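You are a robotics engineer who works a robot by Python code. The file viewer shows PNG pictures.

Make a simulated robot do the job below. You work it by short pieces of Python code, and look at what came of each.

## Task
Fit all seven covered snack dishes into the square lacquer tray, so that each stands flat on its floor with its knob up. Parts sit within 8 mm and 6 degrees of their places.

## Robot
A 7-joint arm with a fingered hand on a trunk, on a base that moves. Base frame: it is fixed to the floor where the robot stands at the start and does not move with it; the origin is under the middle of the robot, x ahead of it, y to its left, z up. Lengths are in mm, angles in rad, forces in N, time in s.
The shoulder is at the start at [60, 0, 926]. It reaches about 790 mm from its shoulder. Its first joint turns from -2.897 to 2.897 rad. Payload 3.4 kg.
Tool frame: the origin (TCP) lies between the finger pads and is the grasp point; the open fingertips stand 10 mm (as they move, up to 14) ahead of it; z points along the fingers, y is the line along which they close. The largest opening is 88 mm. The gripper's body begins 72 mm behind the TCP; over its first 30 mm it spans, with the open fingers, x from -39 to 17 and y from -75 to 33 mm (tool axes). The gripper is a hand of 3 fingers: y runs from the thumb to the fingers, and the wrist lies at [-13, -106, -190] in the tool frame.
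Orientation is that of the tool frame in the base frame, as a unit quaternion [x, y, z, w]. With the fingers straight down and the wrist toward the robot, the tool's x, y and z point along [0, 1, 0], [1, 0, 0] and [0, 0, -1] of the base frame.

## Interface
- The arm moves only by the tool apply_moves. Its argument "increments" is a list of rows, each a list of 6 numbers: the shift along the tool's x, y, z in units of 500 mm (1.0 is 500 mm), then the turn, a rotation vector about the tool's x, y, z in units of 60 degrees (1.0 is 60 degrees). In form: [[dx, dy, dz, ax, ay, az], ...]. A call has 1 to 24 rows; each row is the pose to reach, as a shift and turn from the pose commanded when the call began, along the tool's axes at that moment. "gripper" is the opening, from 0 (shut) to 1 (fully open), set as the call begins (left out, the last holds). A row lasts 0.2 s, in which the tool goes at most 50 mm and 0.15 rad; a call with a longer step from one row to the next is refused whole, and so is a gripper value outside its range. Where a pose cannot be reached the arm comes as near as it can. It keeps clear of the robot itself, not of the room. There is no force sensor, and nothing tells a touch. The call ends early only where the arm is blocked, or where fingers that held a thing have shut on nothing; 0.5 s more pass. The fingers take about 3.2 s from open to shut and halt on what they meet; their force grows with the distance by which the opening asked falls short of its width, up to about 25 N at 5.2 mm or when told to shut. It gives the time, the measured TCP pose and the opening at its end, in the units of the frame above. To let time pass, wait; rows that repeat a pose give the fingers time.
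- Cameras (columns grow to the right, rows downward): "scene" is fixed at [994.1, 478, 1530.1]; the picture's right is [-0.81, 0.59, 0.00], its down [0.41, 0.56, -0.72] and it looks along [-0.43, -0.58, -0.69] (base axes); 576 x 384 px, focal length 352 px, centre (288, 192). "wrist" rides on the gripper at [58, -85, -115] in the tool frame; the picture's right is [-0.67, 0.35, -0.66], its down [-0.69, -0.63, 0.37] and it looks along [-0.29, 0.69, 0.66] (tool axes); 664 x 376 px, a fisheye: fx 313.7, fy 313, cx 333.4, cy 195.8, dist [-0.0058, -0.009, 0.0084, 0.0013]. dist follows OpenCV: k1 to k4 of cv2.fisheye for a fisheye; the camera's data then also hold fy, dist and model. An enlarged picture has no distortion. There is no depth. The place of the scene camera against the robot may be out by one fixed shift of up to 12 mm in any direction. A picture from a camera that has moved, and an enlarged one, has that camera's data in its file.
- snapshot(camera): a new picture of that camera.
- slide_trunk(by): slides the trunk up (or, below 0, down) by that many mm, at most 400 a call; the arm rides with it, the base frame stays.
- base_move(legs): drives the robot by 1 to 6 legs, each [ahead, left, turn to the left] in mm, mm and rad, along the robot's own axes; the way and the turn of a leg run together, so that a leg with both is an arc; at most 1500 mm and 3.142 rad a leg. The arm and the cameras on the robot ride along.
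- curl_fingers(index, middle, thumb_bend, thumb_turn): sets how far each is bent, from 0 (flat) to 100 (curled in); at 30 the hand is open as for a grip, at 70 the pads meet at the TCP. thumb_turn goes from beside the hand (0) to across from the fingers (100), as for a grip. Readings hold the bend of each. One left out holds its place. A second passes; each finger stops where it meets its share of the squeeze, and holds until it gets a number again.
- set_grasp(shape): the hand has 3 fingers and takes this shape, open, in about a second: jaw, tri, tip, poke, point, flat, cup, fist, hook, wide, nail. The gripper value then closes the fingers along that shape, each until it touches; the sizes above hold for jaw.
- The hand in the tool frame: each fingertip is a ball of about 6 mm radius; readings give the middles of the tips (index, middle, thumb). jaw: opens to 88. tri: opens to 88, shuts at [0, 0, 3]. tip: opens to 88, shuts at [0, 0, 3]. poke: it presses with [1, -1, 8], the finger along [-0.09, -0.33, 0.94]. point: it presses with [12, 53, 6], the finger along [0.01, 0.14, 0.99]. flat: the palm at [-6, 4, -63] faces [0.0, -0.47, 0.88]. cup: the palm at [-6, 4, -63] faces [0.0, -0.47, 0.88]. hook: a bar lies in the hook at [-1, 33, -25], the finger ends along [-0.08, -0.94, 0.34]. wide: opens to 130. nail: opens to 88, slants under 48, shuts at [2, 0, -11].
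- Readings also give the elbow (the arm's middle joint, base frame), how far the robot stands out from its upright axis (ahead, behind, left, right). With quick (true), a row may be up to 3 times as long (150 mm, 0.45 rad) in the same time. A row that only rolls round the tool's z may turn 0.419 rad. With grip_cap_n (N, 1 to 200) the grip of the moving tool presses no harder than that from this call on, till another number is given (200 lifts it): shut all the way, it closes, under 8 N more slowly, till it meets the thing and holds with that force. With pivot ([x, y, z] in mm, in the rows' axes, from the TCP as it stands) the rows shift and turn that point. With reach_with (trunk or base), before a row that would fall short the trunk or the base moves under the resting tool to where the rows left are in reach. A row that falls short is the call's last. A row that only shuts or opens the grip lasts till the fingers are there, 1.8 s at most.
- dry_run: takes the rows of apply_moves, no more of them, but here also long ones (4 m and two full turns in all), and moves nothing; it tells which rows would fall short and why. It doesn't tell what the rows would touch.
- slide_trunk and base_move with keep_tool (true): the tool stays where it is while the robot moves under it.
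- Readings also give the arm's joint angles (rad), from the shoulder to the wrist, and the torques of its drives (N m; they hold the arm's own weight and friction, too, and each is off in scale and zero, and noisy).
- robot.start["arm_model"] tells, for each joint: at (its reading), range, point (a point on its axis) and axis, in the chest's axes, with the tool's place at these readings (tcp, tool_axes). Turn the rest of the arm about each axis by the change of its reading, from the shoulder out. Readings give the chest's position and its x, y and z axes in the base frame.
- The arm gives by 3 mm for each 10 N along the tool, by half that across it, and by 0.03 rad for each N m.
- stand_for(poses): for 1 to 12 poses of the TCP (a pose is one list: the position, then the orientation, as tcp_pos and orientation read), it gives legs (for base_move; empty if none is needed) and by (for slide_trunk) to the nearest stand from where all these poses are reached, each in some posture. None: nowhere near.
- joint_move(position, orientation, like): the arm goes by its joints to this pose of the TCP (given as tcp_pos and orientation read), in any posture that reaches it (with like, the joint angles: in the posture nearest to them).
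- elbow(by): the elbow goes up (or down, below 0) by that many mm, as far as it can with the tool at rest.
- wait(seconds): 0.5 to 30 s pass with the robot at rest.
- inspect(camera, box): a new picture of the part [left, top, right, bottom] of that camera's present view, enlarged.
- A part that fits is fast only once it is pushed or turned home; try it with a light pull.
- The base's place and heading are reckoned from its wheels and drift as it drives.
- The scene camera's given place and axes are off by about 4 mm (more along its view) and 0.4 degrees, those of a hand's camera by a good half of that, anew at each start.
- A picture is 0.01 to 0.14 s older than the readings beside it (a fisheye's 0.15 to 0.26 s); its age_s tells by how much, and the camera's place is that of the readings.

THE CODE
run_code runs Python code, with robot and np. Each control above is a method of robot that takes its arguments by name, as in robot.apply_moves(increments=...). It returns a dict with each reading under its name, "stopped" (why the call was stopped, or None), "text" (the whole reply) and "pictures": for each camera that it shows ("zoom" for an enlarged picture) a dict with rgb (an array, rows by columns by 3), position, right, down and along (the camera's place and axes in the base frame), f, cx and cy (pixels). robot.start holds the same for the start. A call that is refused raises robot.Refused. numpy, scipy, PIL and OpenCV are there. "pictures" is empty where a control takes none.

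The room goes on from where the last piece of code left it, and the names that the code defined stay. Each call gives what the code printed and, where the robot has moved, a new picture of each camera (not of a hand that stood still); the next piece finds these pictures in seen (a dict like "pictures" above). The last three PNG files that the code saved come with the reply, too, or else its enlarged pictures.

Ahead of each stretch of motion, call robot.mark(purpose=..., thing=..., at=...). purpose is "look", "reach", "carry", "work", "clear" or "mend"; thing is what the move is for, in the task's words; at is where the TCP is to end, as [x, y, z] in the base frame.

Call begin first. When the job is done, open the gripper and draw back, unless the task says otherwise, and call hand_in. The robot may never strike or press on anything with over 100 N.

Request:
begin()

```text
The code runs in /workdir/runs/start0.
t: 0.0
tcp_pos: [328.4, -252.4, 1057.4]
orientation: [0.707, 0.707, 0.0, 0.0]
grip_width: 87.4
shape: jaw
bend: [30.0, 30.0, 30.0, 97.0]
fingertips: [[5.0, 48.3, 1.9], [-8.7, 50.1, 2.6], [-0.1, -50.6, 1.6]]
joint angles: [0.707, -0.117, -0.283, 1.6, 0.517, 1.304, -1.042]
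joint torques: [0.51, -3.6, 0.64, -4.26, 0.28, -0.13, 0.07]
elbow: [57.1, -8.2, 1189.5]
trunk travel left (down, up): [-399.0, 191.0]
robot x, y, heading: [0.8, -3.7, 0.0]
stands out: [392.0, 245.0, 237.0, 314.0]
chest position: [-0.4, 0.1, 926.1]
chest axes: [[1.0, 0.0, 0.0007], [0.0, 1.0, -0.0002], [-0.0007, 0.0002, 1.0]]
at 0 s; pictures: scene, wrist
```

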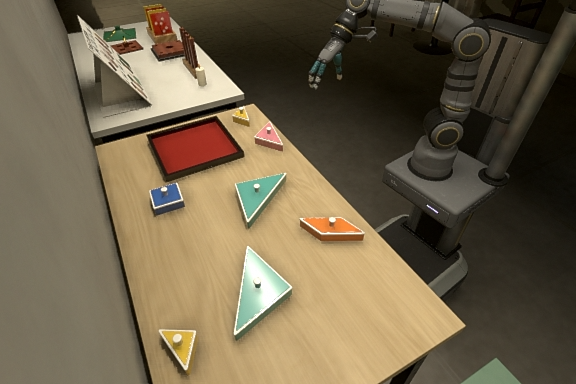

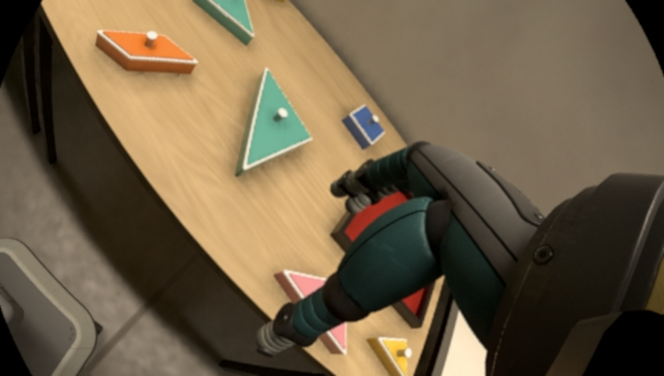

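```python
from PIL import Image
import json
print(robot.start.keys())
print(robot.start['arm_model'])
for k,v in robot.start['pictures'].items():
    print(k,{a:b for a,b in v.items() if a!='rgb'})
Z={}
for n,b in dict(tray=[140,100,300,206],mid=[140,160,300,266],back=[60,0,240,120]).items():
    r=robot.inspect(camera='scene',box=b)
    p=r['pictures']['zoom']; Z[n]=p
    print(n,p['rgb'].shape,{a:b for a,b in p.items() if a!='rgb'})
    Image.fromarray(p['rgb']).save(n+'.png')
```

```text
dict_keys(['stopped', 'text', 't', 'tcp_pos', 'orientation', 'grip_width', 'shape', 'bend', 'fingertips', 'joint angles', 'joint torques', 'elbow', 'trunk travel left (down, up)', 'robot x, y, heading', 'stands out', 'chest position', 'chest axes', 'pictures', 'arm_model'])
{'at': [0.70616, -0.11606, -0.28257, 1.60082, 0.51592, 1.30341, -1.04249], 'range': [[-2.86234, 2.86234], [-1.46608, 2.05949], [-2.56563, 2.56563], [0.03491, 2.56563], [-2.86234, 2.86234], [-2.00713, 2.00713], [-3.00197, 3.00197]], 'point': [[60.5, -0.2, -153.2], [60.6, -0.2, 0.3], [53.8, 5.7, 77.9], [56.5, -9.1, 262.7], [108.5, -90.2, 304.9], [224.1, -266.2, 322.0], [266.1, -266.2, 266.1]], 'axis': [[-0.0007, 0.0002, -1.0], [0.6489, 0.7609, -0.0003], [-0.0875, 0.075, 0.9933], [0.8339, 0.551, 0.0318], [0.5473, -0.833, 0.0809], [0.6903, 0.5039, 0.5191], [0.601, 0.0001, -0.7992]], 'slides': [False, False, False, False, False, False, False], 'tcp': [329.8, -253.5, 132.1], 'tool_axes': [[0.0, 1.0, 0.0001], [1.0, 0.0, -0.001], [-0.001, 0.0001, -1.0]]}
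scene {'position': array([ 994.1,  478. , 1530.1]), 'right': array([-0.8072,  0.5903,  0.    ]), 'down': array([ 0.4073,  0.5569, -0.7239]), 'along': array([-0.4273, -0.5843, -0.6899]), 'f': 352.3, 'cx': 288.0, 'cy': 192.0, 'age_s': 0.112}
wrist {'position': array([ 241.7, -193.7, 1173.2]), 'right': array([ 0.3479, -0.6703,  0.6555]), 'down': array([-0.6288, -0.6854, -0.3672]), 'along': array([ 0.6955, -0.2844, -0.6599]), 'f': 313.7, 'cx': 333.4, 'cy': 195.8, 'fy': 313.0, 'dist': array([-0.0058, -0.009 ,  0.0084,  0.0013]), 'model': 'fisheye', 'age_s': 0.195}
tray (384, 576, 3) {'position': array([ 994.1,  478. , 1530.1]), 'right': array([-0.8072,  0.5903,  0.    ]), 'down': array([ 0.4073,  0.5569, -0.7239]), 'along': array([-0.4273, -0.5843, -0.6899]), 'f': 1268.2, 'cx': 532.8, 'cy': 332.4, 'age_s': 0.112}
mid (384, 576, 3) {'position': array([ 994.1,  478. , 1530.1]), 'right': array([-0.8072,  0.5903,  0.    ]), 'down': array([ 0.4073,  0.5569, -0.7239]), 'along': array([-0.4273, -0.5843, -0.6899]), 'f': 1268.2, 'cx': 532.8, 'cy': 116.4, 'age_s': 0.112}
back (384, 576, 3) {'position': array([ 994.1,  478. , 1530.1]), 'right': array([-0.8072,  0.5903,  0.    ]), 'down': array([ 0.4073,  0.5569, -0.7239]), 'along': array([-0.4273, -0.5843, -0.6899]), 'f': 1127.3, 'cx': 729.6, 'cy': 614.4, 'age_s': 0.112}
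at 0 s; pictures: tray.png, mid.png, back.png
```

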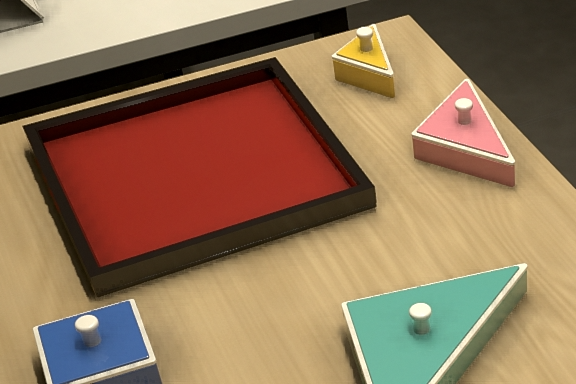

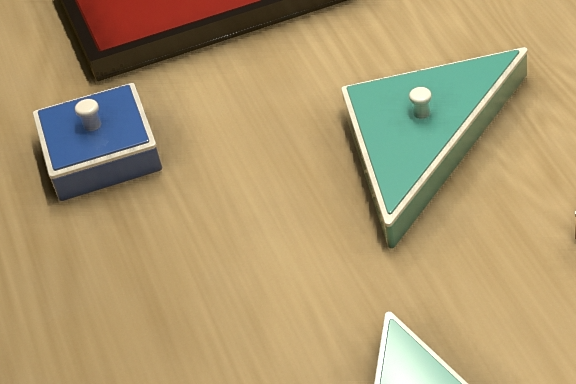

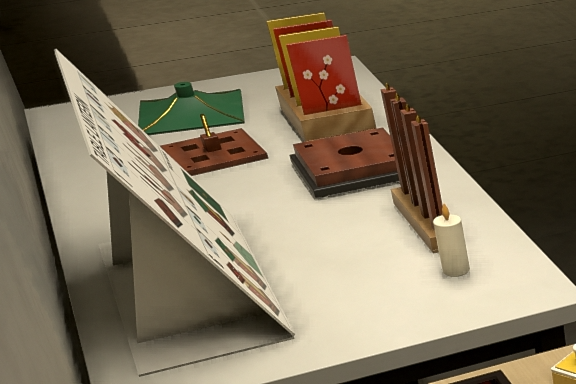

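```python
import cv2
def zoom(cam,c,w,name=None,save=True,up=2):
    W,H=(576,384) if cam=='scene' else (664,376)
    h=w*H/W
    l=min(max(c[0]-w/2,0),W-w); t=min(max(c[1]-h/2,0),H-h)
    r=robot.inspect(camera=cam,box=[int(l),int(t),int(l)+int(w),int(t)+int(h)])
    p=r['pictures']['zoom']
    if name:
        Z[name]=p
        if save: Image.fromarray(cv2.resize(p['rgb'],None,fx=up,fy=up,interpolation=cv2.INTER_CUBIC)).save(name+'.png')
    return p
zoom('scene',(258,128),96,'s_yp')
zoom('scene',(196,147),108,'s_tray')
zoom('scene',(260,199),96,'s_L1')
```

```text
at 0 s; pictures: s_yp.png, s_tray.png, s_L1.png
```

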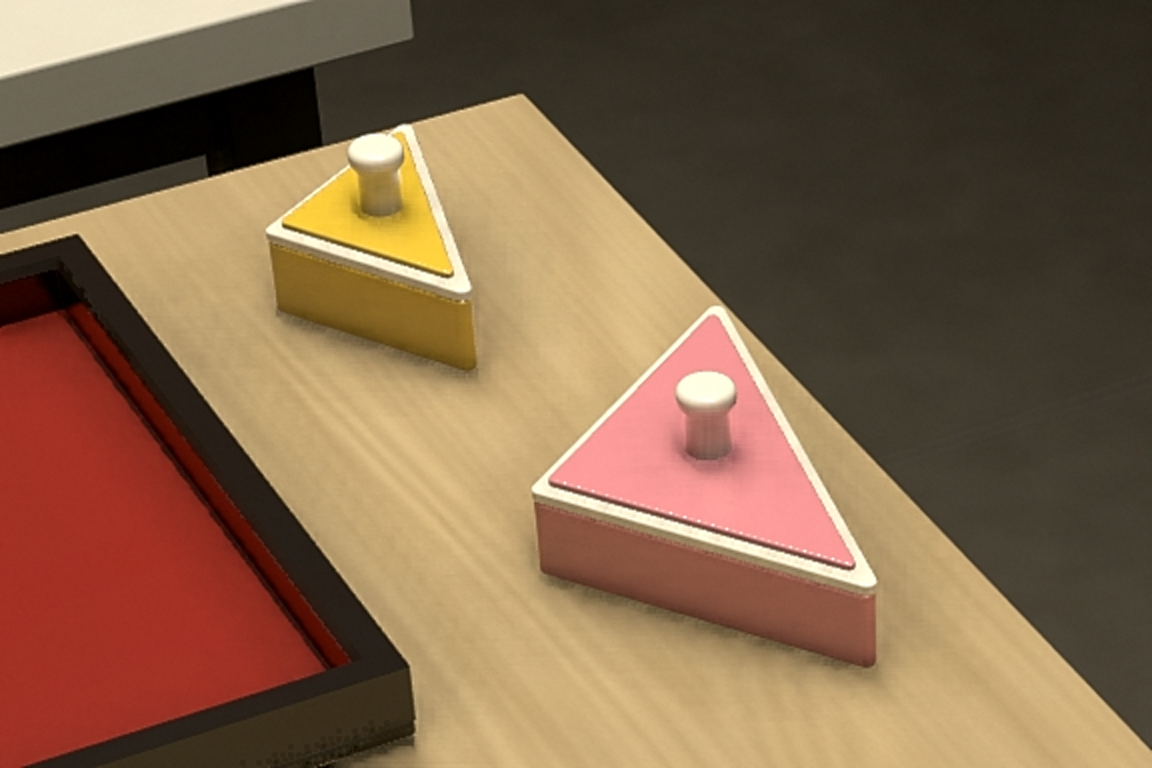

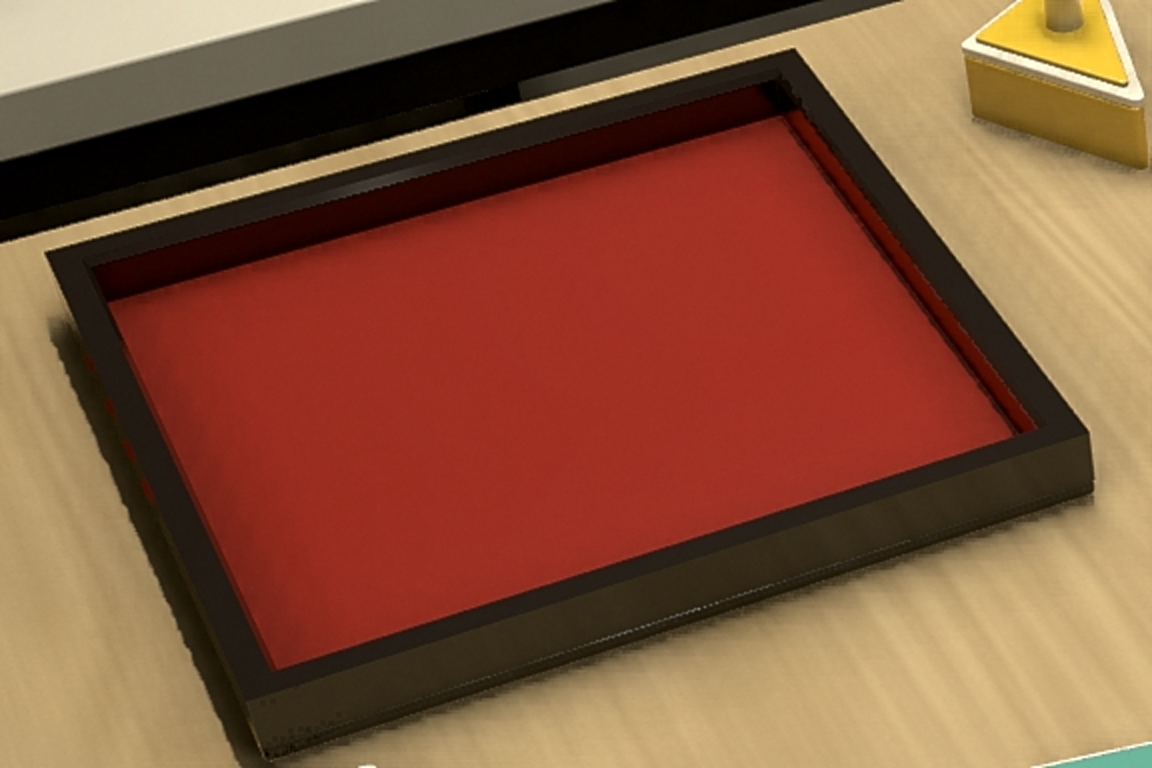

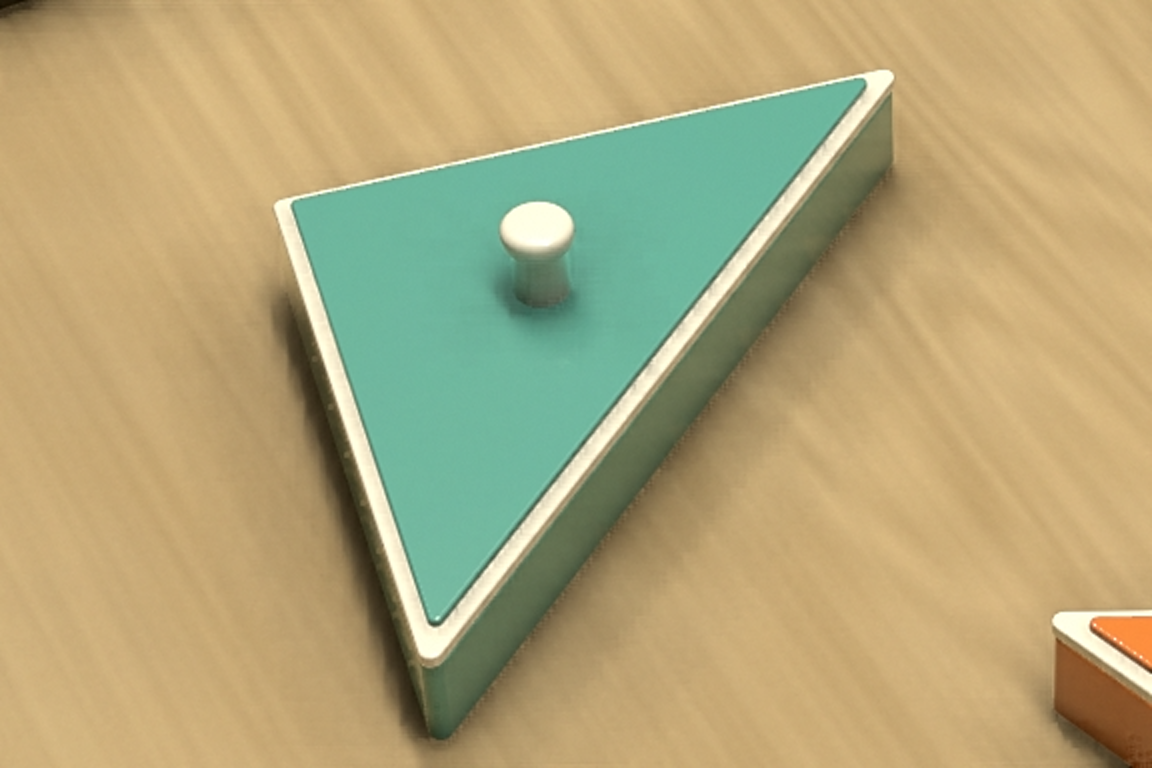

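```python
zoom('scene',(167,198),96,'s_sq')
zoom('scene',(332,228),96,'s_par')
zoom('scene',(262,293),150,'s_L2')
```

```text
at 0 s; pictures: s_sq.png, s_par.png, s_L2.png
```

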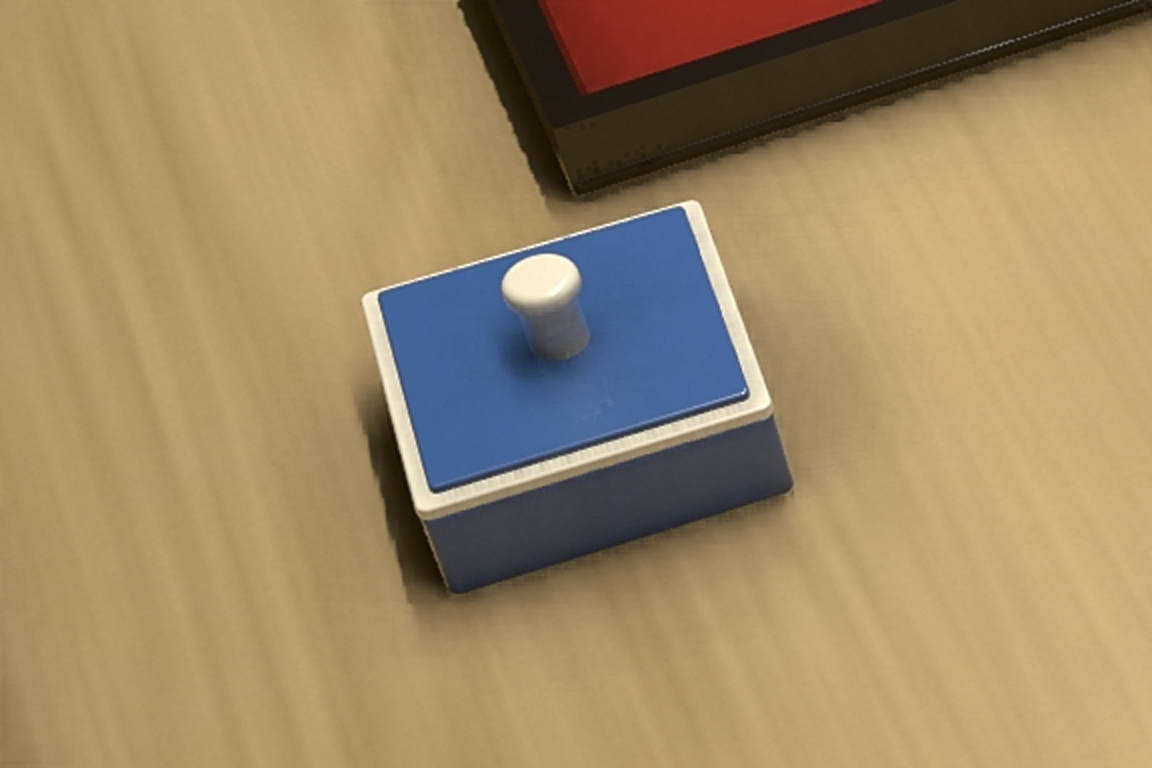

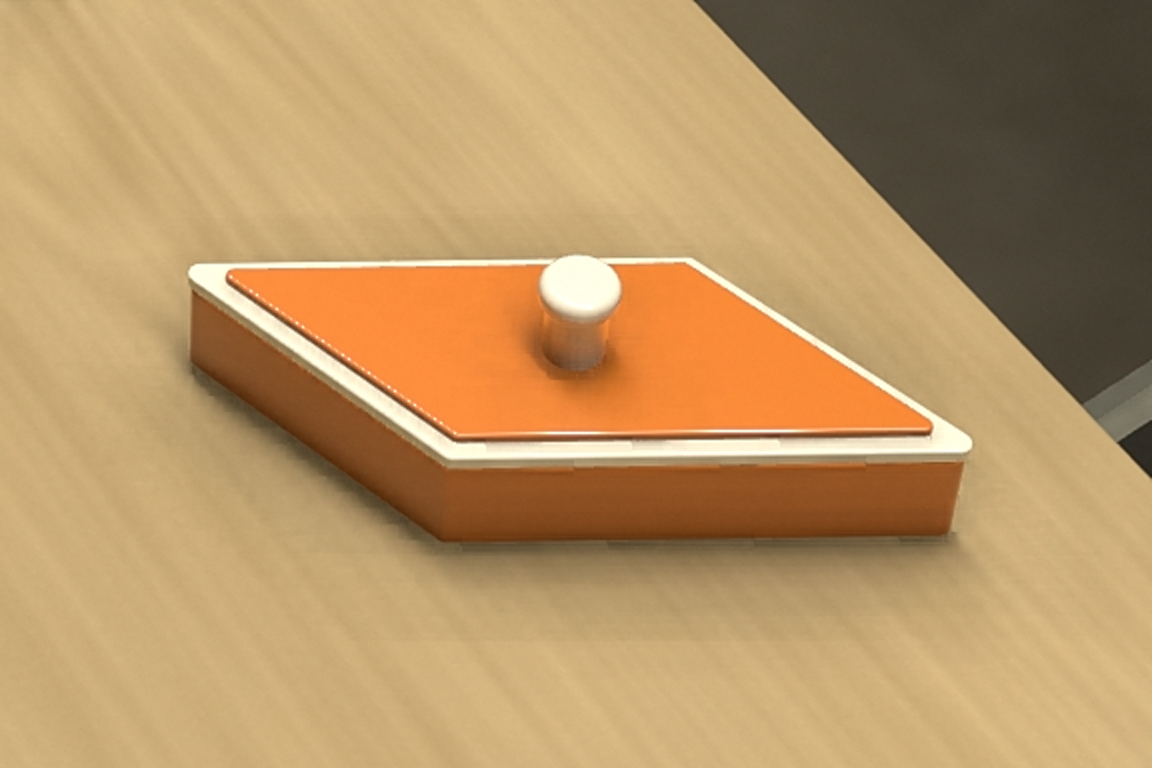

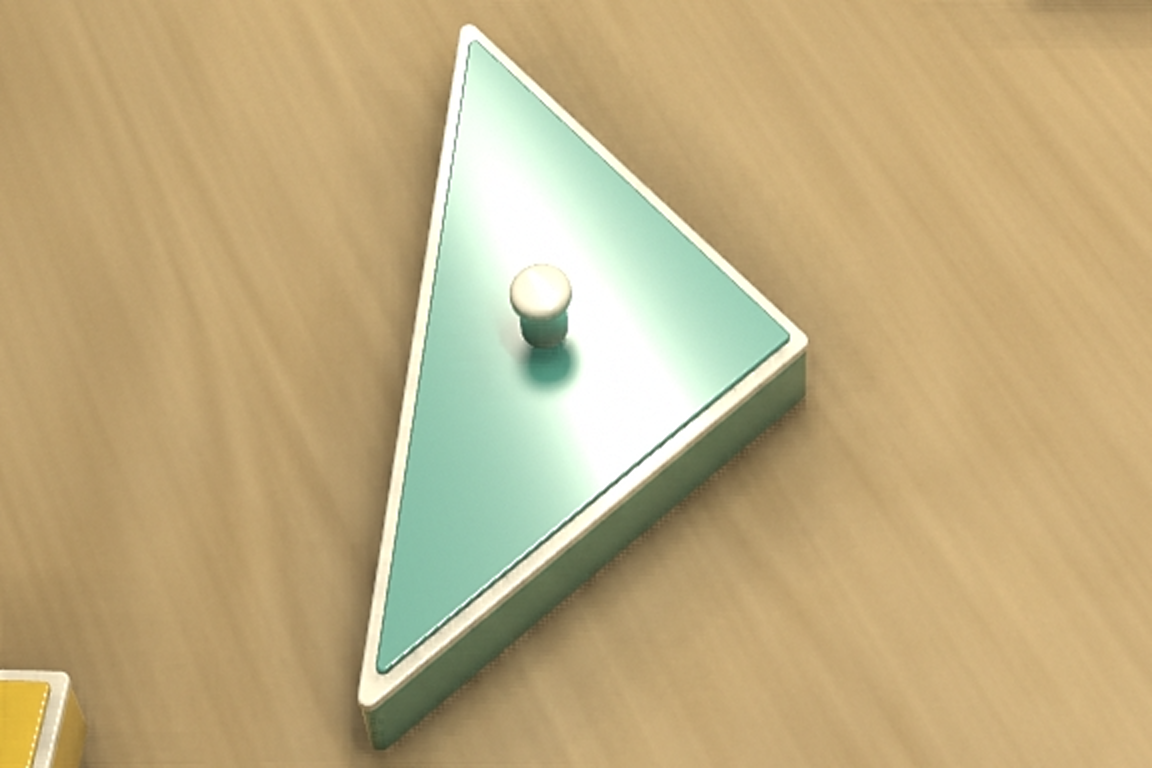

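```python
zoom('scene',(178,349),96,'s_y2')
zoom('wrist',(275,122),210,'w_L1')
zoom('wrist',(147,50),130,'w_par')
```

```text
at 0 s; pictures: s_y2.png, w_L1.png, w_par.png
```

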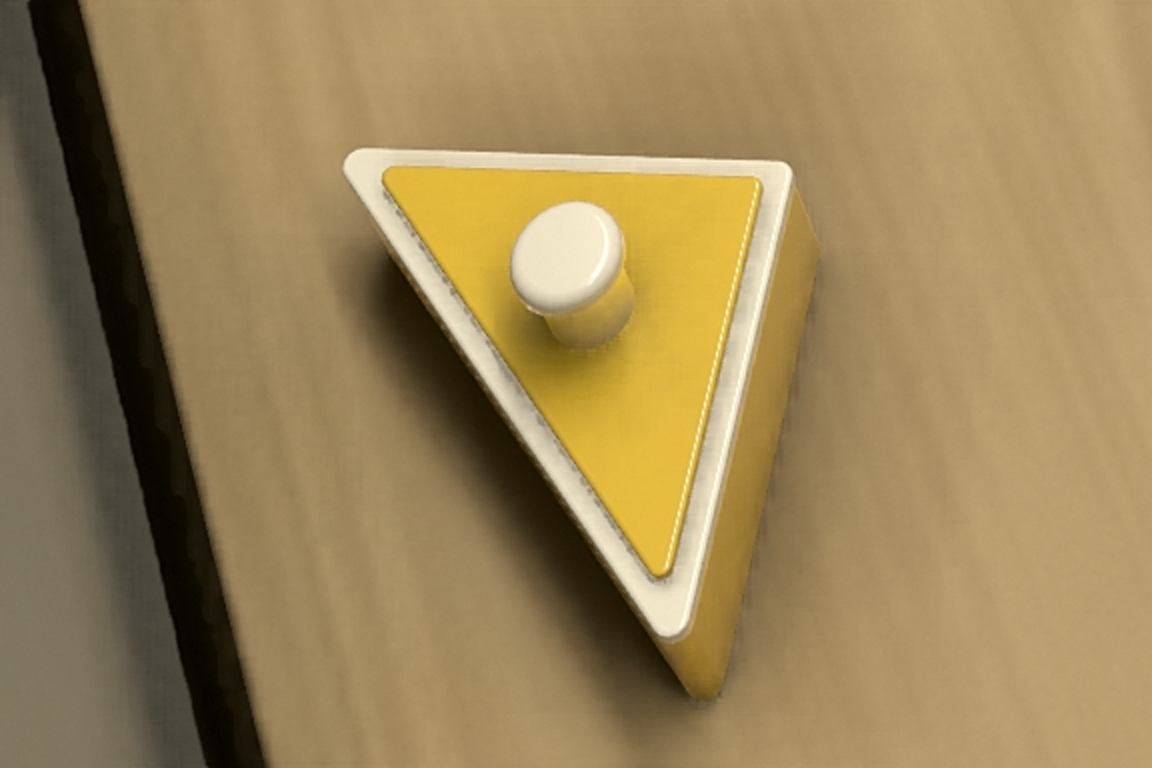

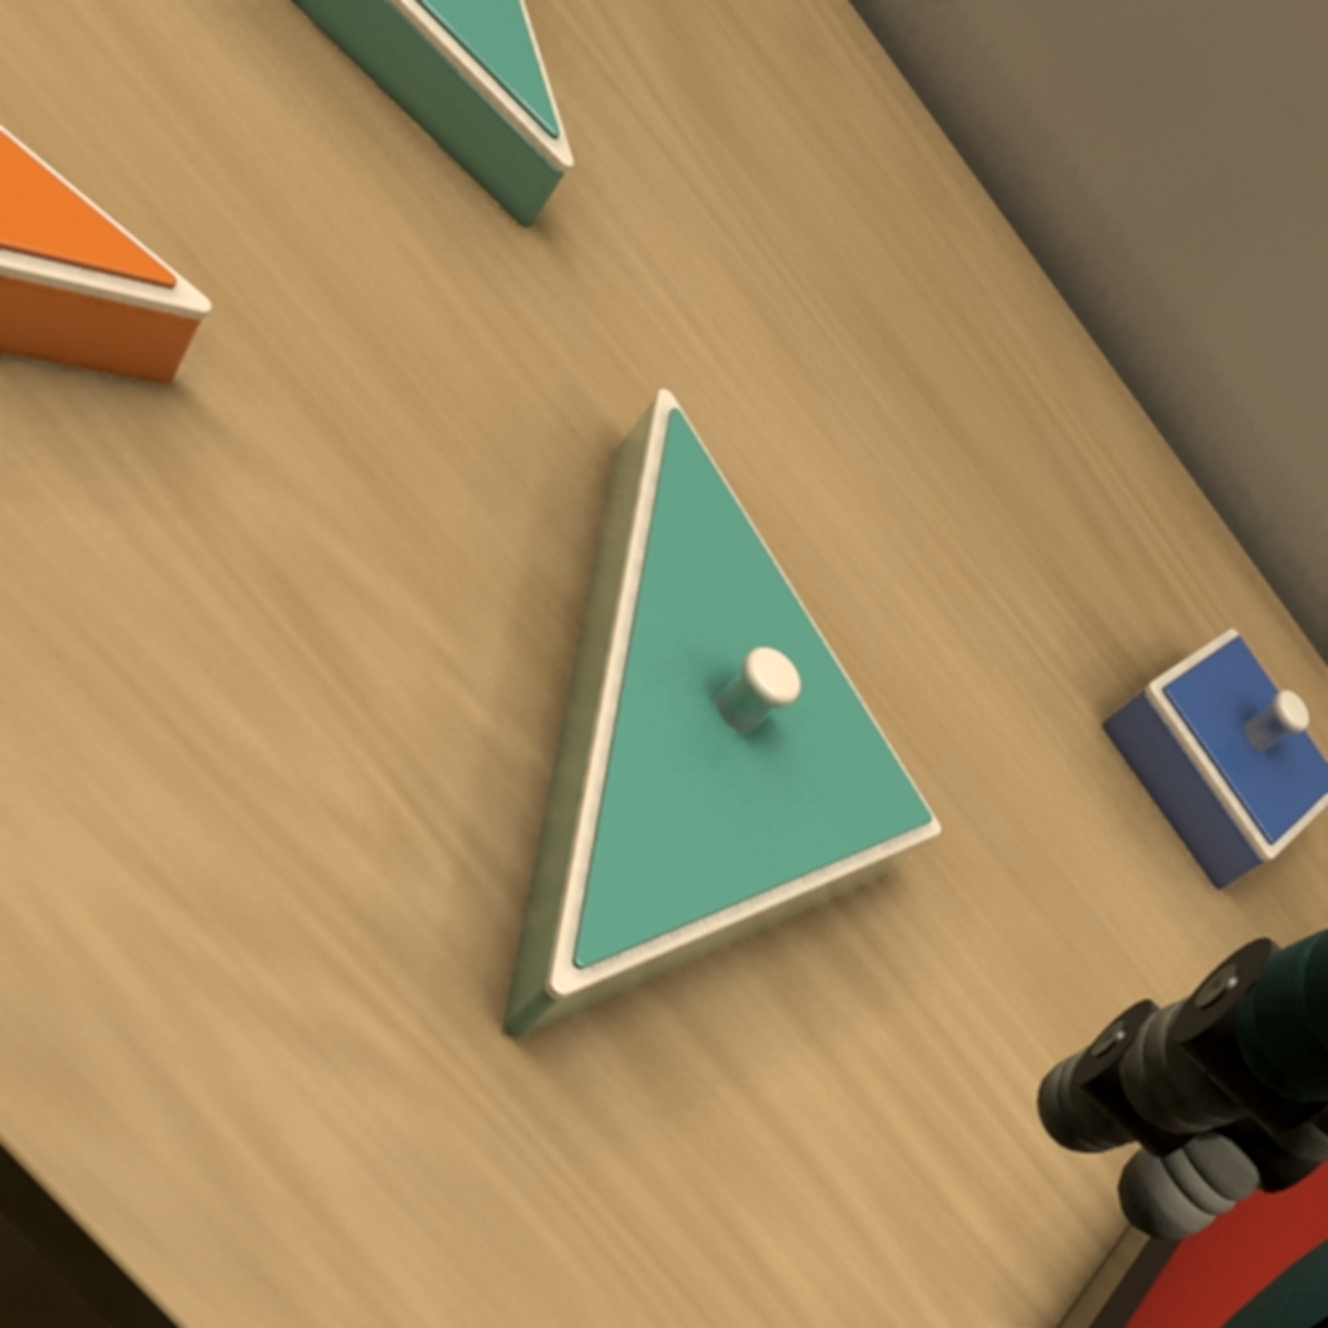

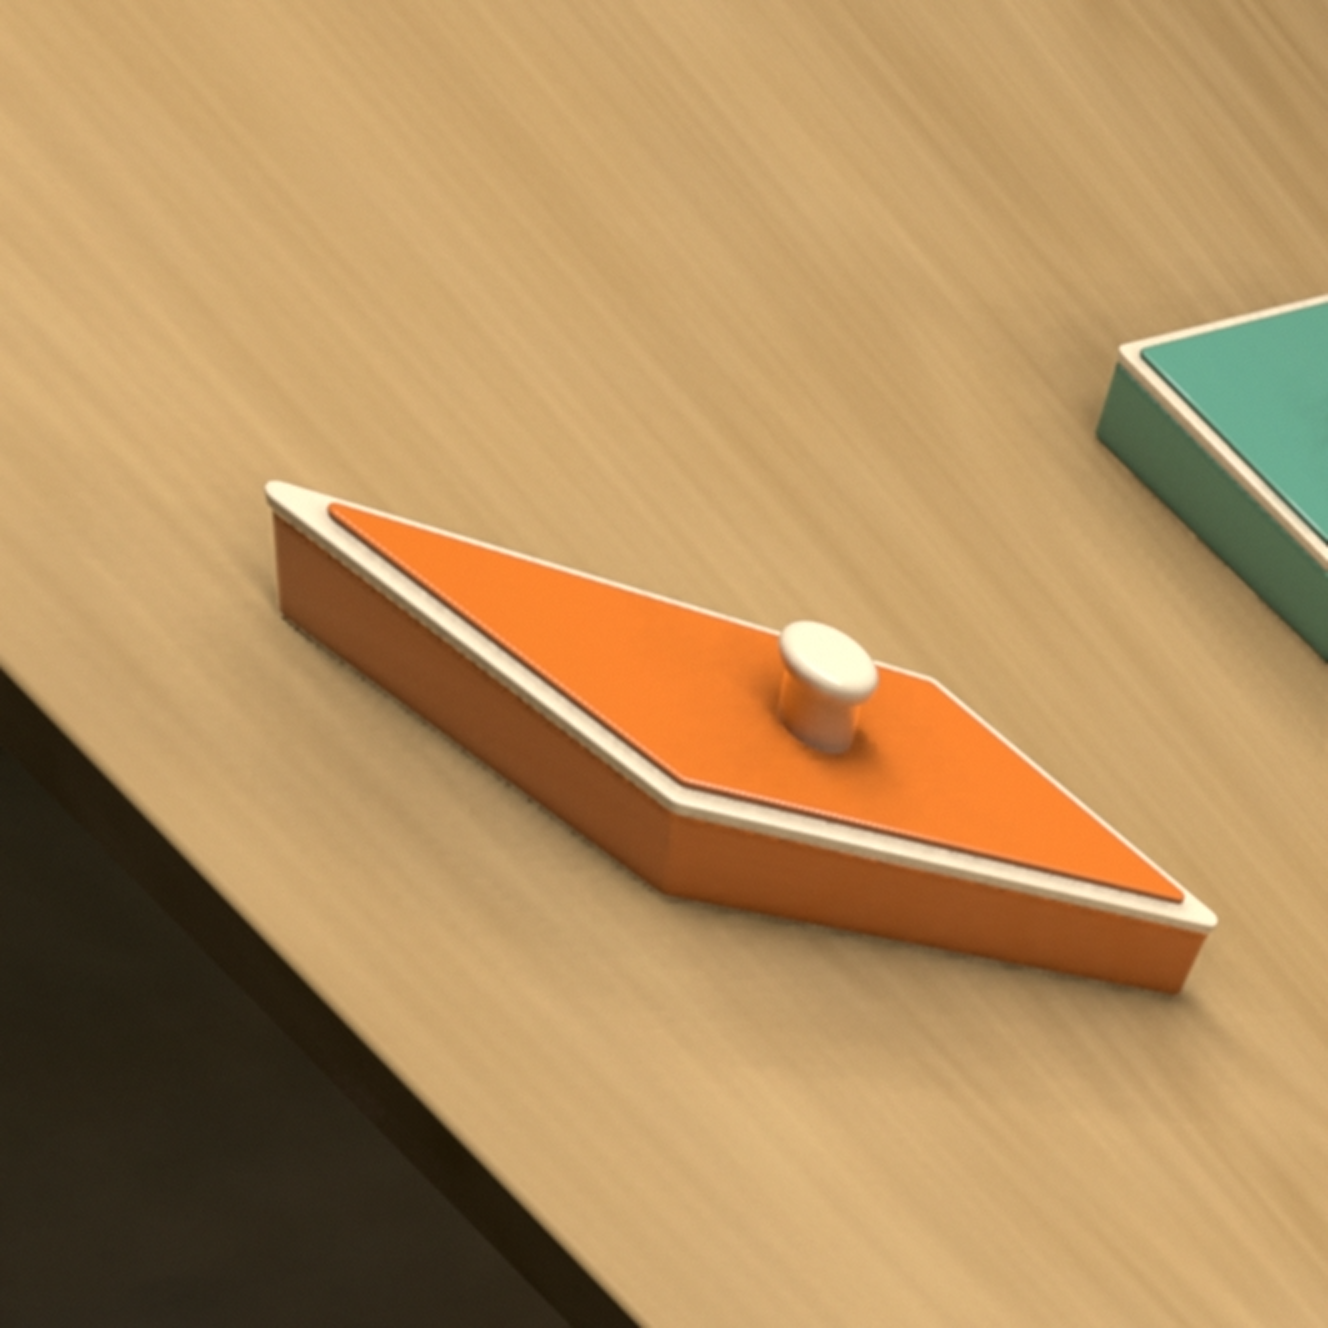

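```python
zoom('wrist',(360,300),190,'w_yp')
zoom('scene',(335,55),120,'s_hand')
def ray(p,uv,up=2):
    u=(uv[0]+.5)/up-.5 if False else uv[0]/up; v=uv[1]/up
    d=p['right']*(u-p['cx'])/p['f']+p['down']*(v-p['cy'])/p.get('fy',p['f'])+p['along']
    return np.array(p['position'],float),d/np.linalg.norm(d)
def tri(*rays):
    A=np.zeros((3,3));b=np.zeros(3)
    for o,d in rays:
        M=np.eye(3)-np.outer(d,d);A+=M;b+=M@o
    x=np.linalg.solve(A,b)
    return x,[np.round((np.eye(3)-np.outer(d,d))@(x-o),1) for o,d in rays]
def onz(r,z):
    o,d=r; return o+d*(z-o[2])/d[2]
np.set_printoptions(precision=2,suppress=True,linewidth=150)
for n,a,b in [('L1 knob',('s_L1',(538,225)),('w_L1',(774,676))),('sq knob',('s_sq',(541,277)),('w_L1',(1293,710))),('par knob',('s_par',(580,282)),('w_par',(829,655))),
  ('L1 bottom',('s_L1',(440,738)),('w_L1',(622,447))),('L1 top',('s_L1',(430,657)),('w_L1',(664,390))),('L1 top2',('s_L1',(892,73)),('w_L1',(556,992))),('L1 bot2',('s_L1',(892,165)),('w_L1',(508,1035))),('L2 top',('s_L2',(468,25)),('w_L1',(572,165)))]:
    print(n,tri(ray(Z[a[0]],a[1]),ray(Z[b[0]],b[1])))
print({a:b for a,b in Z['w_L1'].items() if a!='rgb'})
```

```text
L1 knob (array([ 629.14, -182.08,  847.59]), [array([ 2.9, -5.2,  3.4]), array([-2.9,  5.2, -3.4])])
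sq knob (array([ 848.24, -327.01,  847.87]), [array([ 1.6, -4.6,  5. ]), array([-1.6,  4.6, -5. ])])
par knob (array([543.79,  47.26, 848.5 ]), [array([ 3.8, -4.5,  0.3]), array([-3.8,  4.5, -0.3])])
L1 bottom (array([713.69, -97.26, 797.3 ]), [array([ 3.3, -5.4,  2.9]), array([-3.3,  5.4, -2.9])])
L1 top (array([713.59, -97.12, 825.02]), [array([ 3.1, -5.2,  2.9]), array([-3.1,  5.2, -2.9])])
L1 top2 (array([ 512.23, -199.99,  823.55]), [array([ 3.5, -5.6,  2.9]), array([-3.5,  5.6, -2.9])])
L1 bot2 (array([ 513.99, -199.15,  793.72]), [array([ 4. , -6.3,  3.1]), array([-4. ,  6.3, -3.1])])
L2 top (array([756.96, -26.39, 825.93]), [array([ 3.5, -5.5,  2.7]), array([-3.5,  5.5, -2.7])])
{'position': array([ 241.7, -193.7, 1173.2]), 'right': array([ 0.35, -0.67,  0.66]), 'down': array([-0.63, -0.69, -0.37]), 'along': array([ 0.7 , -0.28, -0.66]), 'f': 851.2, 'cx': 527.7, 'cy': 570.1, 'age_s': 0.195}
at 0 s; pictures: w_yp.png, s_hand.png
```

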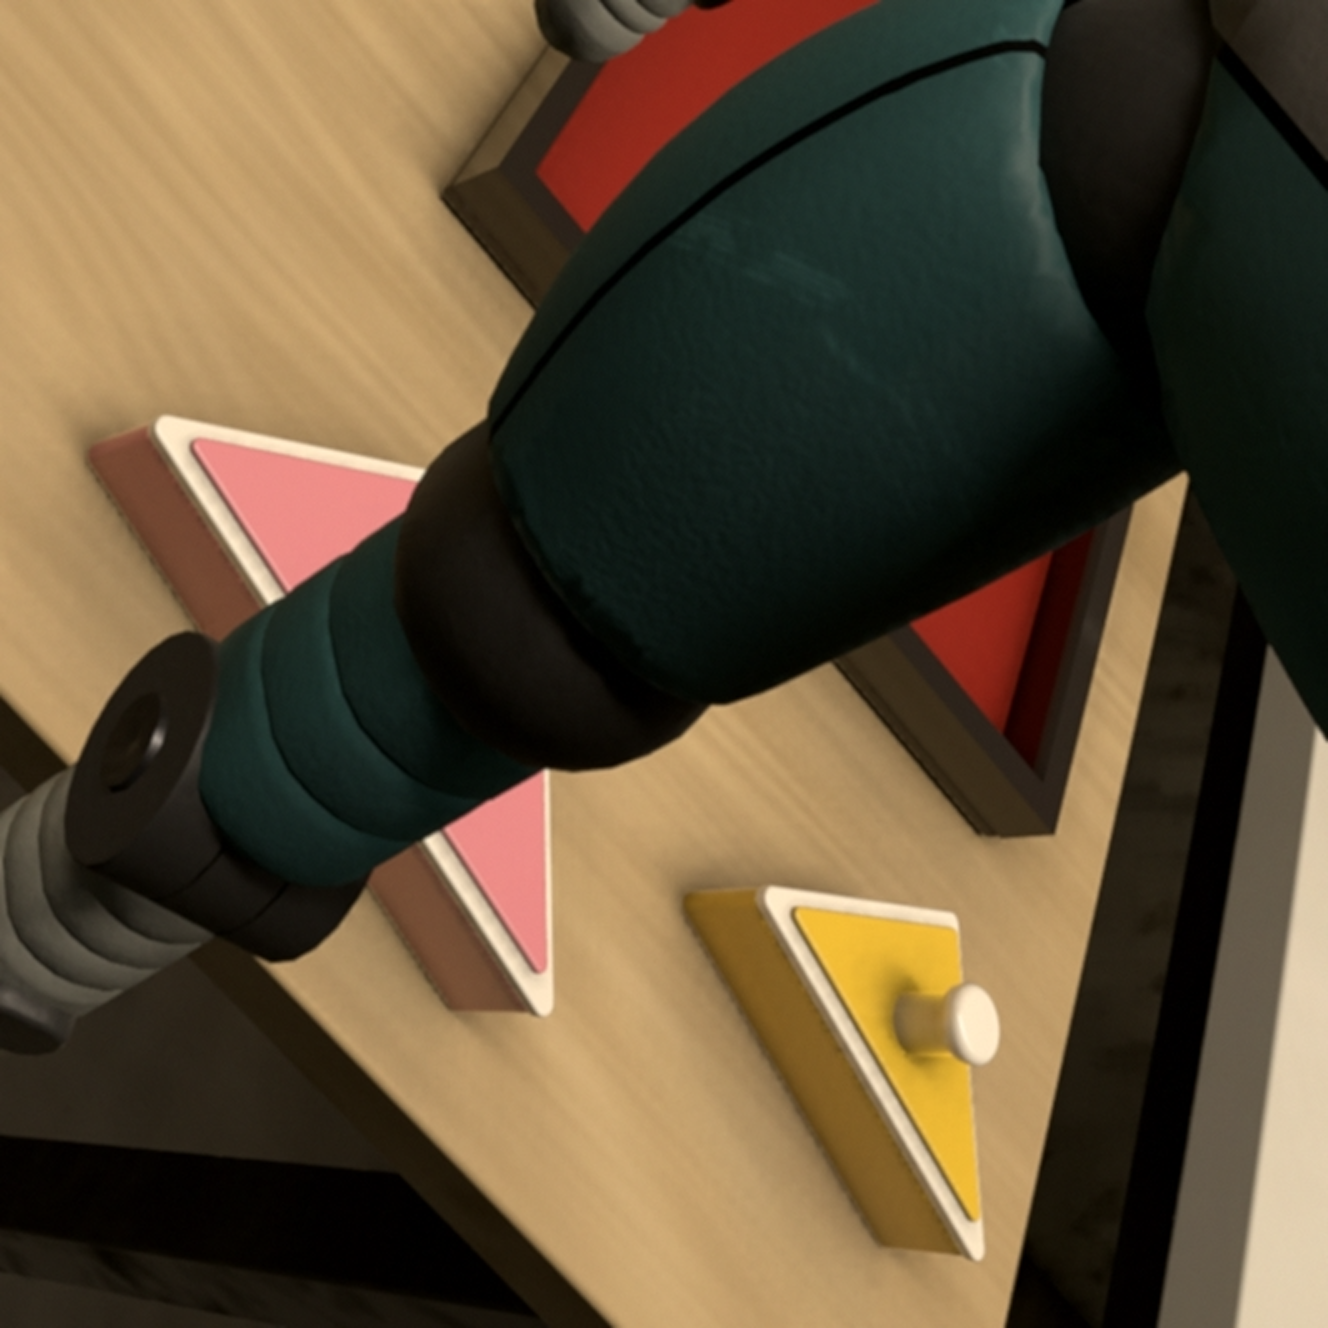

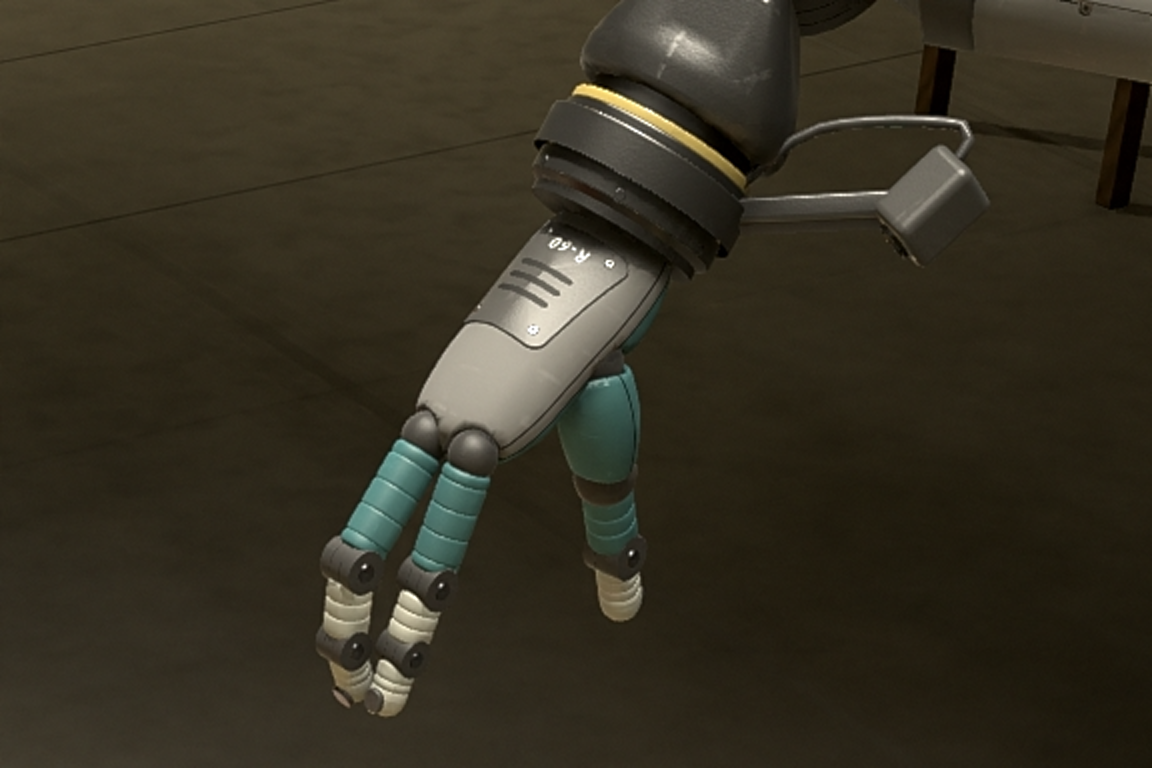

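```python
from scipy.spatial.transform import Rotation as Rot
from scipy.optimize import least_squares
def proj(p,X,up=2):
    X=np.asarray(X,float)-p['position']
    z=X@p['along']
    return np.stack([(X@p['right'])/z*p['f']+p['cx'],(X@p['down'])/z*p.get('fy',p['f'])+p['cy']],-1)*up
S=robot.start
R0=Rot.from_quat(S['orientation']).as_matrix();P0=np.array(S['tcp_pos'])
tips=P0+np.array(S['fingertips'])@R0.T
print(tips,proj(Z['s_hand'],tips),proj(Z['w_L1'],tips),proj(Z['w_yp'],tips))
print(proj(Z['s_hand'],S['pictures']['wrist']['position']))
def corr(p,c):
    q=dict(p);Rr=Rot.from_rotvec(np.radians(c[3:6])).as_matrix()
    q['position']=p['position']+c[:3]
    for k in('right','down','along'): q[k]=Rr@p[k]
    return q
M=[(('s_L1',(538,225)),('w_L1',(774,676))),(('s_sq',(541,277)),('w_L1',(1293,710))),(('s_par',(580,282)),('w_par',(829,655))),
(('s_L1',(430,657)),('w_L1',(664,390))),(('s_L1',(892,73)),('w_L1',(556,992))),(('s_L2',(468,25)),('w_L1',(572,165))),
(('s_yp',(376,147)),('w_yp',(976,1023))),(('s_tray',(795,48)),('w_yp',(1055,833))),(('s_tray',(1088,430)),('w_yp',(497,166))),(('s_tray',(1037,427)),('w_yp',(538,175))),(('s_yp',(718,306)),('w_yp',(548,1015))),(('s_yp',(875,582)),('w_yp',(158,418))),(('s_par',(971,443)),('w_par',(266,483)))]
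def res(x):
    r=[]
    for a,b in M:
        _,e=tri(ray(corr(Z[a[0]],x[:6]),a[1]),ray(corr(Z[b[0]],x[6:]),b[1]))
        o1,d1=ray(corr(Z[a[0]],x[:6]),a[1]);o2,d2=ray(corr(Z[b[0]],x[6:]),b[1])
        n=np.cross(d1,d2);r.append((o1-o2)@n/np.linalg.norm(n)/0.5)
    r+=list(((proj(corr(Z['s_hand'],x[:6]),tips)-[(388,697),(350,688),(621,600)])/5).ravel())
    r+=list(x[:3]/8)+list(x[3:6]/.3)+list(x[6:9]/2)+list(x[9:]/.25)
    return np.array(r)
s=least_squares(res,np.zeros(12));print(s.x,s.fun);x0=s.x
for a,b in M: print(a,tri(ray(corr(Z[a[0]],x0[:6]),a[1]),ray(corr(Z[b[0]],x0[6:]),b[1]))[0])
```

```text
[[ 376.7 -247.4 1055.5]
 [ 378.5 -261.1 1054.8]
 [ 277.8 -252.5 1055.8]] [[358.54 660.17]
 [325.24 646.88]
 [593.68 566.05]] [[1108.33 1095.89]
 [1189.51 1172.51]
 [ 698.9  2006.52]] [[524.19 -99.51]
 [615.27 -13.54]
 [ 64.79 922.27]]
[867.35 212.36]
[ 0.68 -9.79  1.71 -0.36  0.04  0.01 -0.62 -0.09  1.63  0.12 -0.07  0.08] [ 0.16 -0.32  0.89  0.52 -0.92 -1.    1.08 -1.5   1.57  1.63 -0.82 -0.75 -0.49 -0.39 -0.04  0.49 -0.9  -0.08  0.24  0.09 -1.22  0.21 -1.22  0.12
  0.03 -0.31 -0.05  0.81  0.47 -0.28  0.34]
('s_L1', (538, 225)) [ 629.26 -186.23  855.26]
('s_sq', (541, 277)) [ 848.31 -329.76  855.68]
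('s_par', (580, 282)) [542.42  39.91 856.31]
('s_L1', (430, 657)) [ 712.91 -101.78  832.95]
('s_L1', (892, 73)) [ 512.57 -204.26  831.9 ]
('s_L2', (468, 25)) [755.77 -31.57 833.82]
('s_yp', (376, 147)) [ 443.58 -585.71  854.88]
('s_tray', (795, 48)) [ 524.62 -638.09  828.21]
('s_tray', (1088, 430)) [ 557.99 -380.01  828.9 ]
('s_tray', (1037, 427)) [ 568.45 -393.86  826.35]
('s_yp', (718, 306)) [ 389.23 -477.4   832.16]
('s_yp', (875, 582)) [ 435.37 -330.15  833.52]
('s_par', (971, 443)) [490.74 109.73 833.45]
at 0 s; pictures: none, as the robot has not moved
```

```python
cs=x0[:6].copy()
pts=dict(L1=('s_L1',[(274,203),(430,660),(895,70)],(538,225)),L2=('s_L2',[(467,24),(360,705),(808,342)],(541,288)),
 sq=('s_sq',[(362,295),(420,508),(773,402),(698,200)],(541,277)),par=('s_par',[(187,266),(447,455),(974,446),(693,258)],(580,282)),
 y2=('s_y2',[(343,150),(676,640),(790,162)],(563,255)),y1=('s_yp',[(265,232),(472,290),(410,123)],(376,147)),med=('s_yp',[(531,489),(878,585),(719,304)],(706,386)))
rough={}
for n,(im,cn,k) in pts.items():
    p=corr(Z[im],cs)
    C=np.array([onz(ray(p,u),833)[:2] for u in cn]);K=onz(ray(p,k),855.5)
    E=np.roll(C,-1,0)-C
    print(n,C.tolist() and np.round(C,1).tolist(),'len',np.linalg.norm(E,axis=1),'ang',np.degrees(np.arctan2(E[:,1],E[:,0])),'cen',C.mean(0),'knob',K)
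    rough[n]=(C,K)
p=corr(Z['s_tray'],cs)
for nm,cn in [('out',[(46,253),(246,702),(1088,430),(795,48)]),('in',[(90,267),(273,670),(1037,427),(781,77)])]:
    C=np.array([onz(ray(p,u),827.5)[:2] for u in cn]);E=np.roll(C,-1,0)-C
    print(nm,np.round(C,1).tolist(),np.linalg.norm(E,axis=1),np.degrees(np.arctan2(E[:,1],E[:,0])),C.mean(0))
    rough['tray'+nm]=C
for z in (800,803,806,809,812): print(z,onz(ray(p,(1094,490)),z),onz(ray(p,(270,760)),z),onz(ray(p,(783,115)),z),onz(ray(p,(108,302)),z))
im=(255*(Z['s_tray']['rgb']/255.)**.5).astype(np.uint8)
Image.fromarray(cv2.resize(im,None,fx=2,fy=2,interpolation=cv2.INTER_CUBIC)).save('a.png')
```

```text
L1 [[665.5, -253.4], [713.4, -101.1], [512.0, -203.4]] len [159.61 225.95 161.4 ] ang [  72.51 -153.07  -18.02] cen [ 630.29 -185.97] knob [ 629.4  -186.04  855.5 ]
L2 [[755.4, -32.4], [895.9, 143.5], [736.1, 126.5]] len [225.12 160.72 160.11] ang [  51.41 -173.92  -83.04] cen [795.79  79.19] knob [795.83  77.9  855.5 ]
sq [[880.9, -376.0], [895.9, -297.9], [815.9, -282.2], [801.2, -360.2]] len [79.51 81.49 79.35 81.27] ang [  79.14  168.9  -100.7   -11.21] cen [ 848.44 -329.1 ] knob [ 848.27 -329.84  855.5 ]
par [[594.4, -30.7], [582.9, 45.6], [490.4, 110.6], [501.8, 34.5]] len [ 77.15 113.05  76.93 113.24] ang [ 98.57 144.94 -81.48 -35.11] cen [542.39  40.  ] knob [542.02  39.22 855.5 ]
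y2 [[1014.8, 42.6], [1002.2, 150.1], [954.1, 89.7]] len [108.22  77.24  76.78] ang [  96.64 -128.54  -37.83] cen [990.37  94.16] knob [991.89  94.4  855.5 ]
y1 [[480.3, -596.1], [445.8, -528.5], [408.9, -626.9]] len [ 75.83 105.04  77.72] ang [ 117.02 -110.57   23.35] cen [ 445.01 -583.81] knob [ 443.94 -585.23  855.5 ]
med [[488.4, -426.8], [435.1, -328.8], [389.1, -476.7]] len [111.55 154.86 111.1 ] ang [ 118.54 -107.27   26.68] cen [ 437.56 -410.78] knob [ 436.24 -412.12  855.5 ]
out [[784.5, -671.0], [818.6, -414.1], [557.1, -382.3], [524.3, -638.5]] [259.17 263.46 258.32 262.22] [ 82.44 173.06 -97.29  -7.12] [ 671.13 -526.47]
in [[775.7, -654.4], [806.9, -423.0], [569.1, -393.1], [537.4, -624.1]] [233.47 239.64 233.24 240.23] [ 82.33 172.82 -97.81  -7.24] [ 672.26 -523.66]
800 [ 554.83 -387.07  800.  ] [ 816.07 -419.49  800.  ] [ 530.99 -643.33  800.  ] [ 769.73 -674.35  800.  ]
803 [ 556.63 -383.57  803.  ] [ 816.81 -415.85  803.  ] [ 532.9  -638.78  803.  ] [ 770.65 -669.66  803.  ]
806 [ 558.44 -380.06  806.  ] [ 817.54 -412.21  806.  ] [ 534.8  -634.22  806.  ] [ 771.58 -664.98  806.  ]
809 [ 560.24 -376.55  809.  ] [ 818.27 -408.57  809.  ] [ 536.7  -629.66  809.  ] [ 772.5  -660.29  809.  ]
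812 [ 562.05 -373.05  812.  ] [ 819.   -404.94  812.  ] [ 538.6  -625.11  812.  ] [ 773.42 -655.61  812.  ]
at 0 s; pictures: a.png
```

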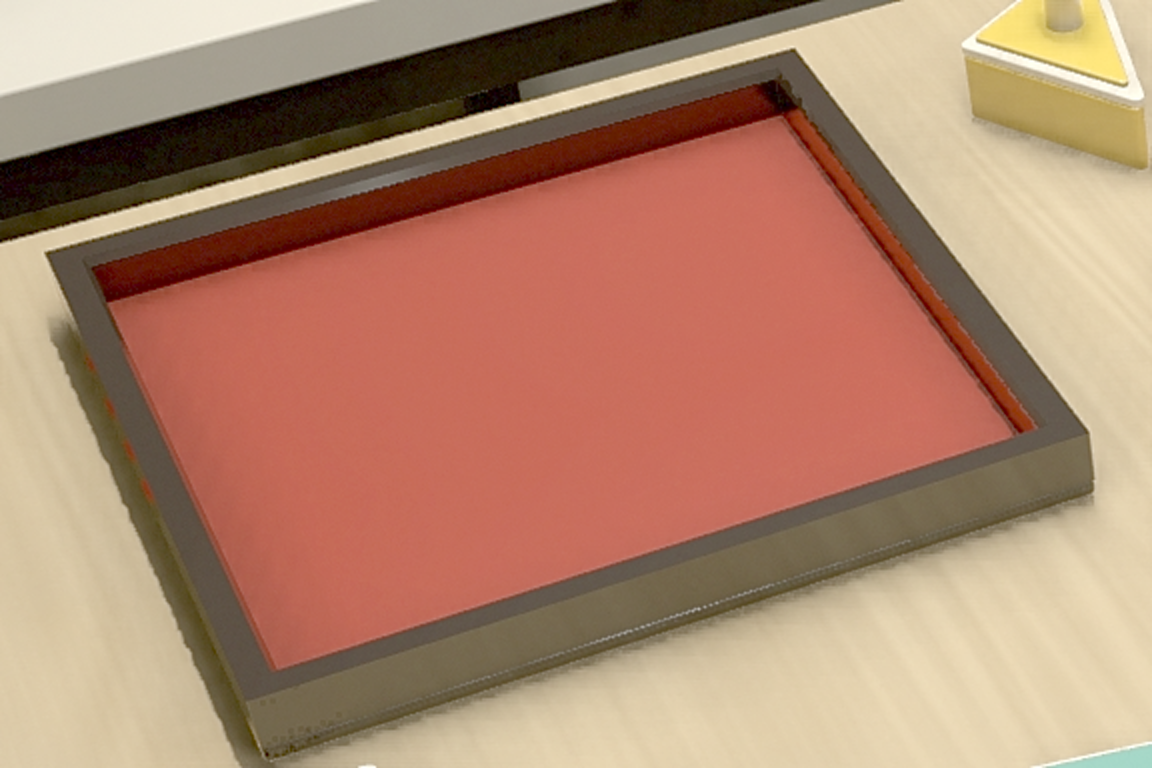

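```python
zoom('scene',(440,200),270,'s_body')
zoom('scene',(430,300),250,'s_low')
zoom('wrist',(120,200),380,'w_low')
ps=corr(S['pictures']['scene'],cs)
for u in [(253,104),(465,326),(382,384),(95,147),(152,384)]: print(u,onz(ray(ps,u,1),805))
```

```text
(253, 104) [ 346.98 -664.77  805.  ]
(465, 326) [483.36 406.29 805.  ]
(382, 384) [712.08 380.82 805.  ]
(95, 147) [ 948.89 -739.84  805.  ]
(152, 384) [1065.82  121.66  805.  ]
at 0 s; pictures: s_body.png, s_low.png, w_low.png
```

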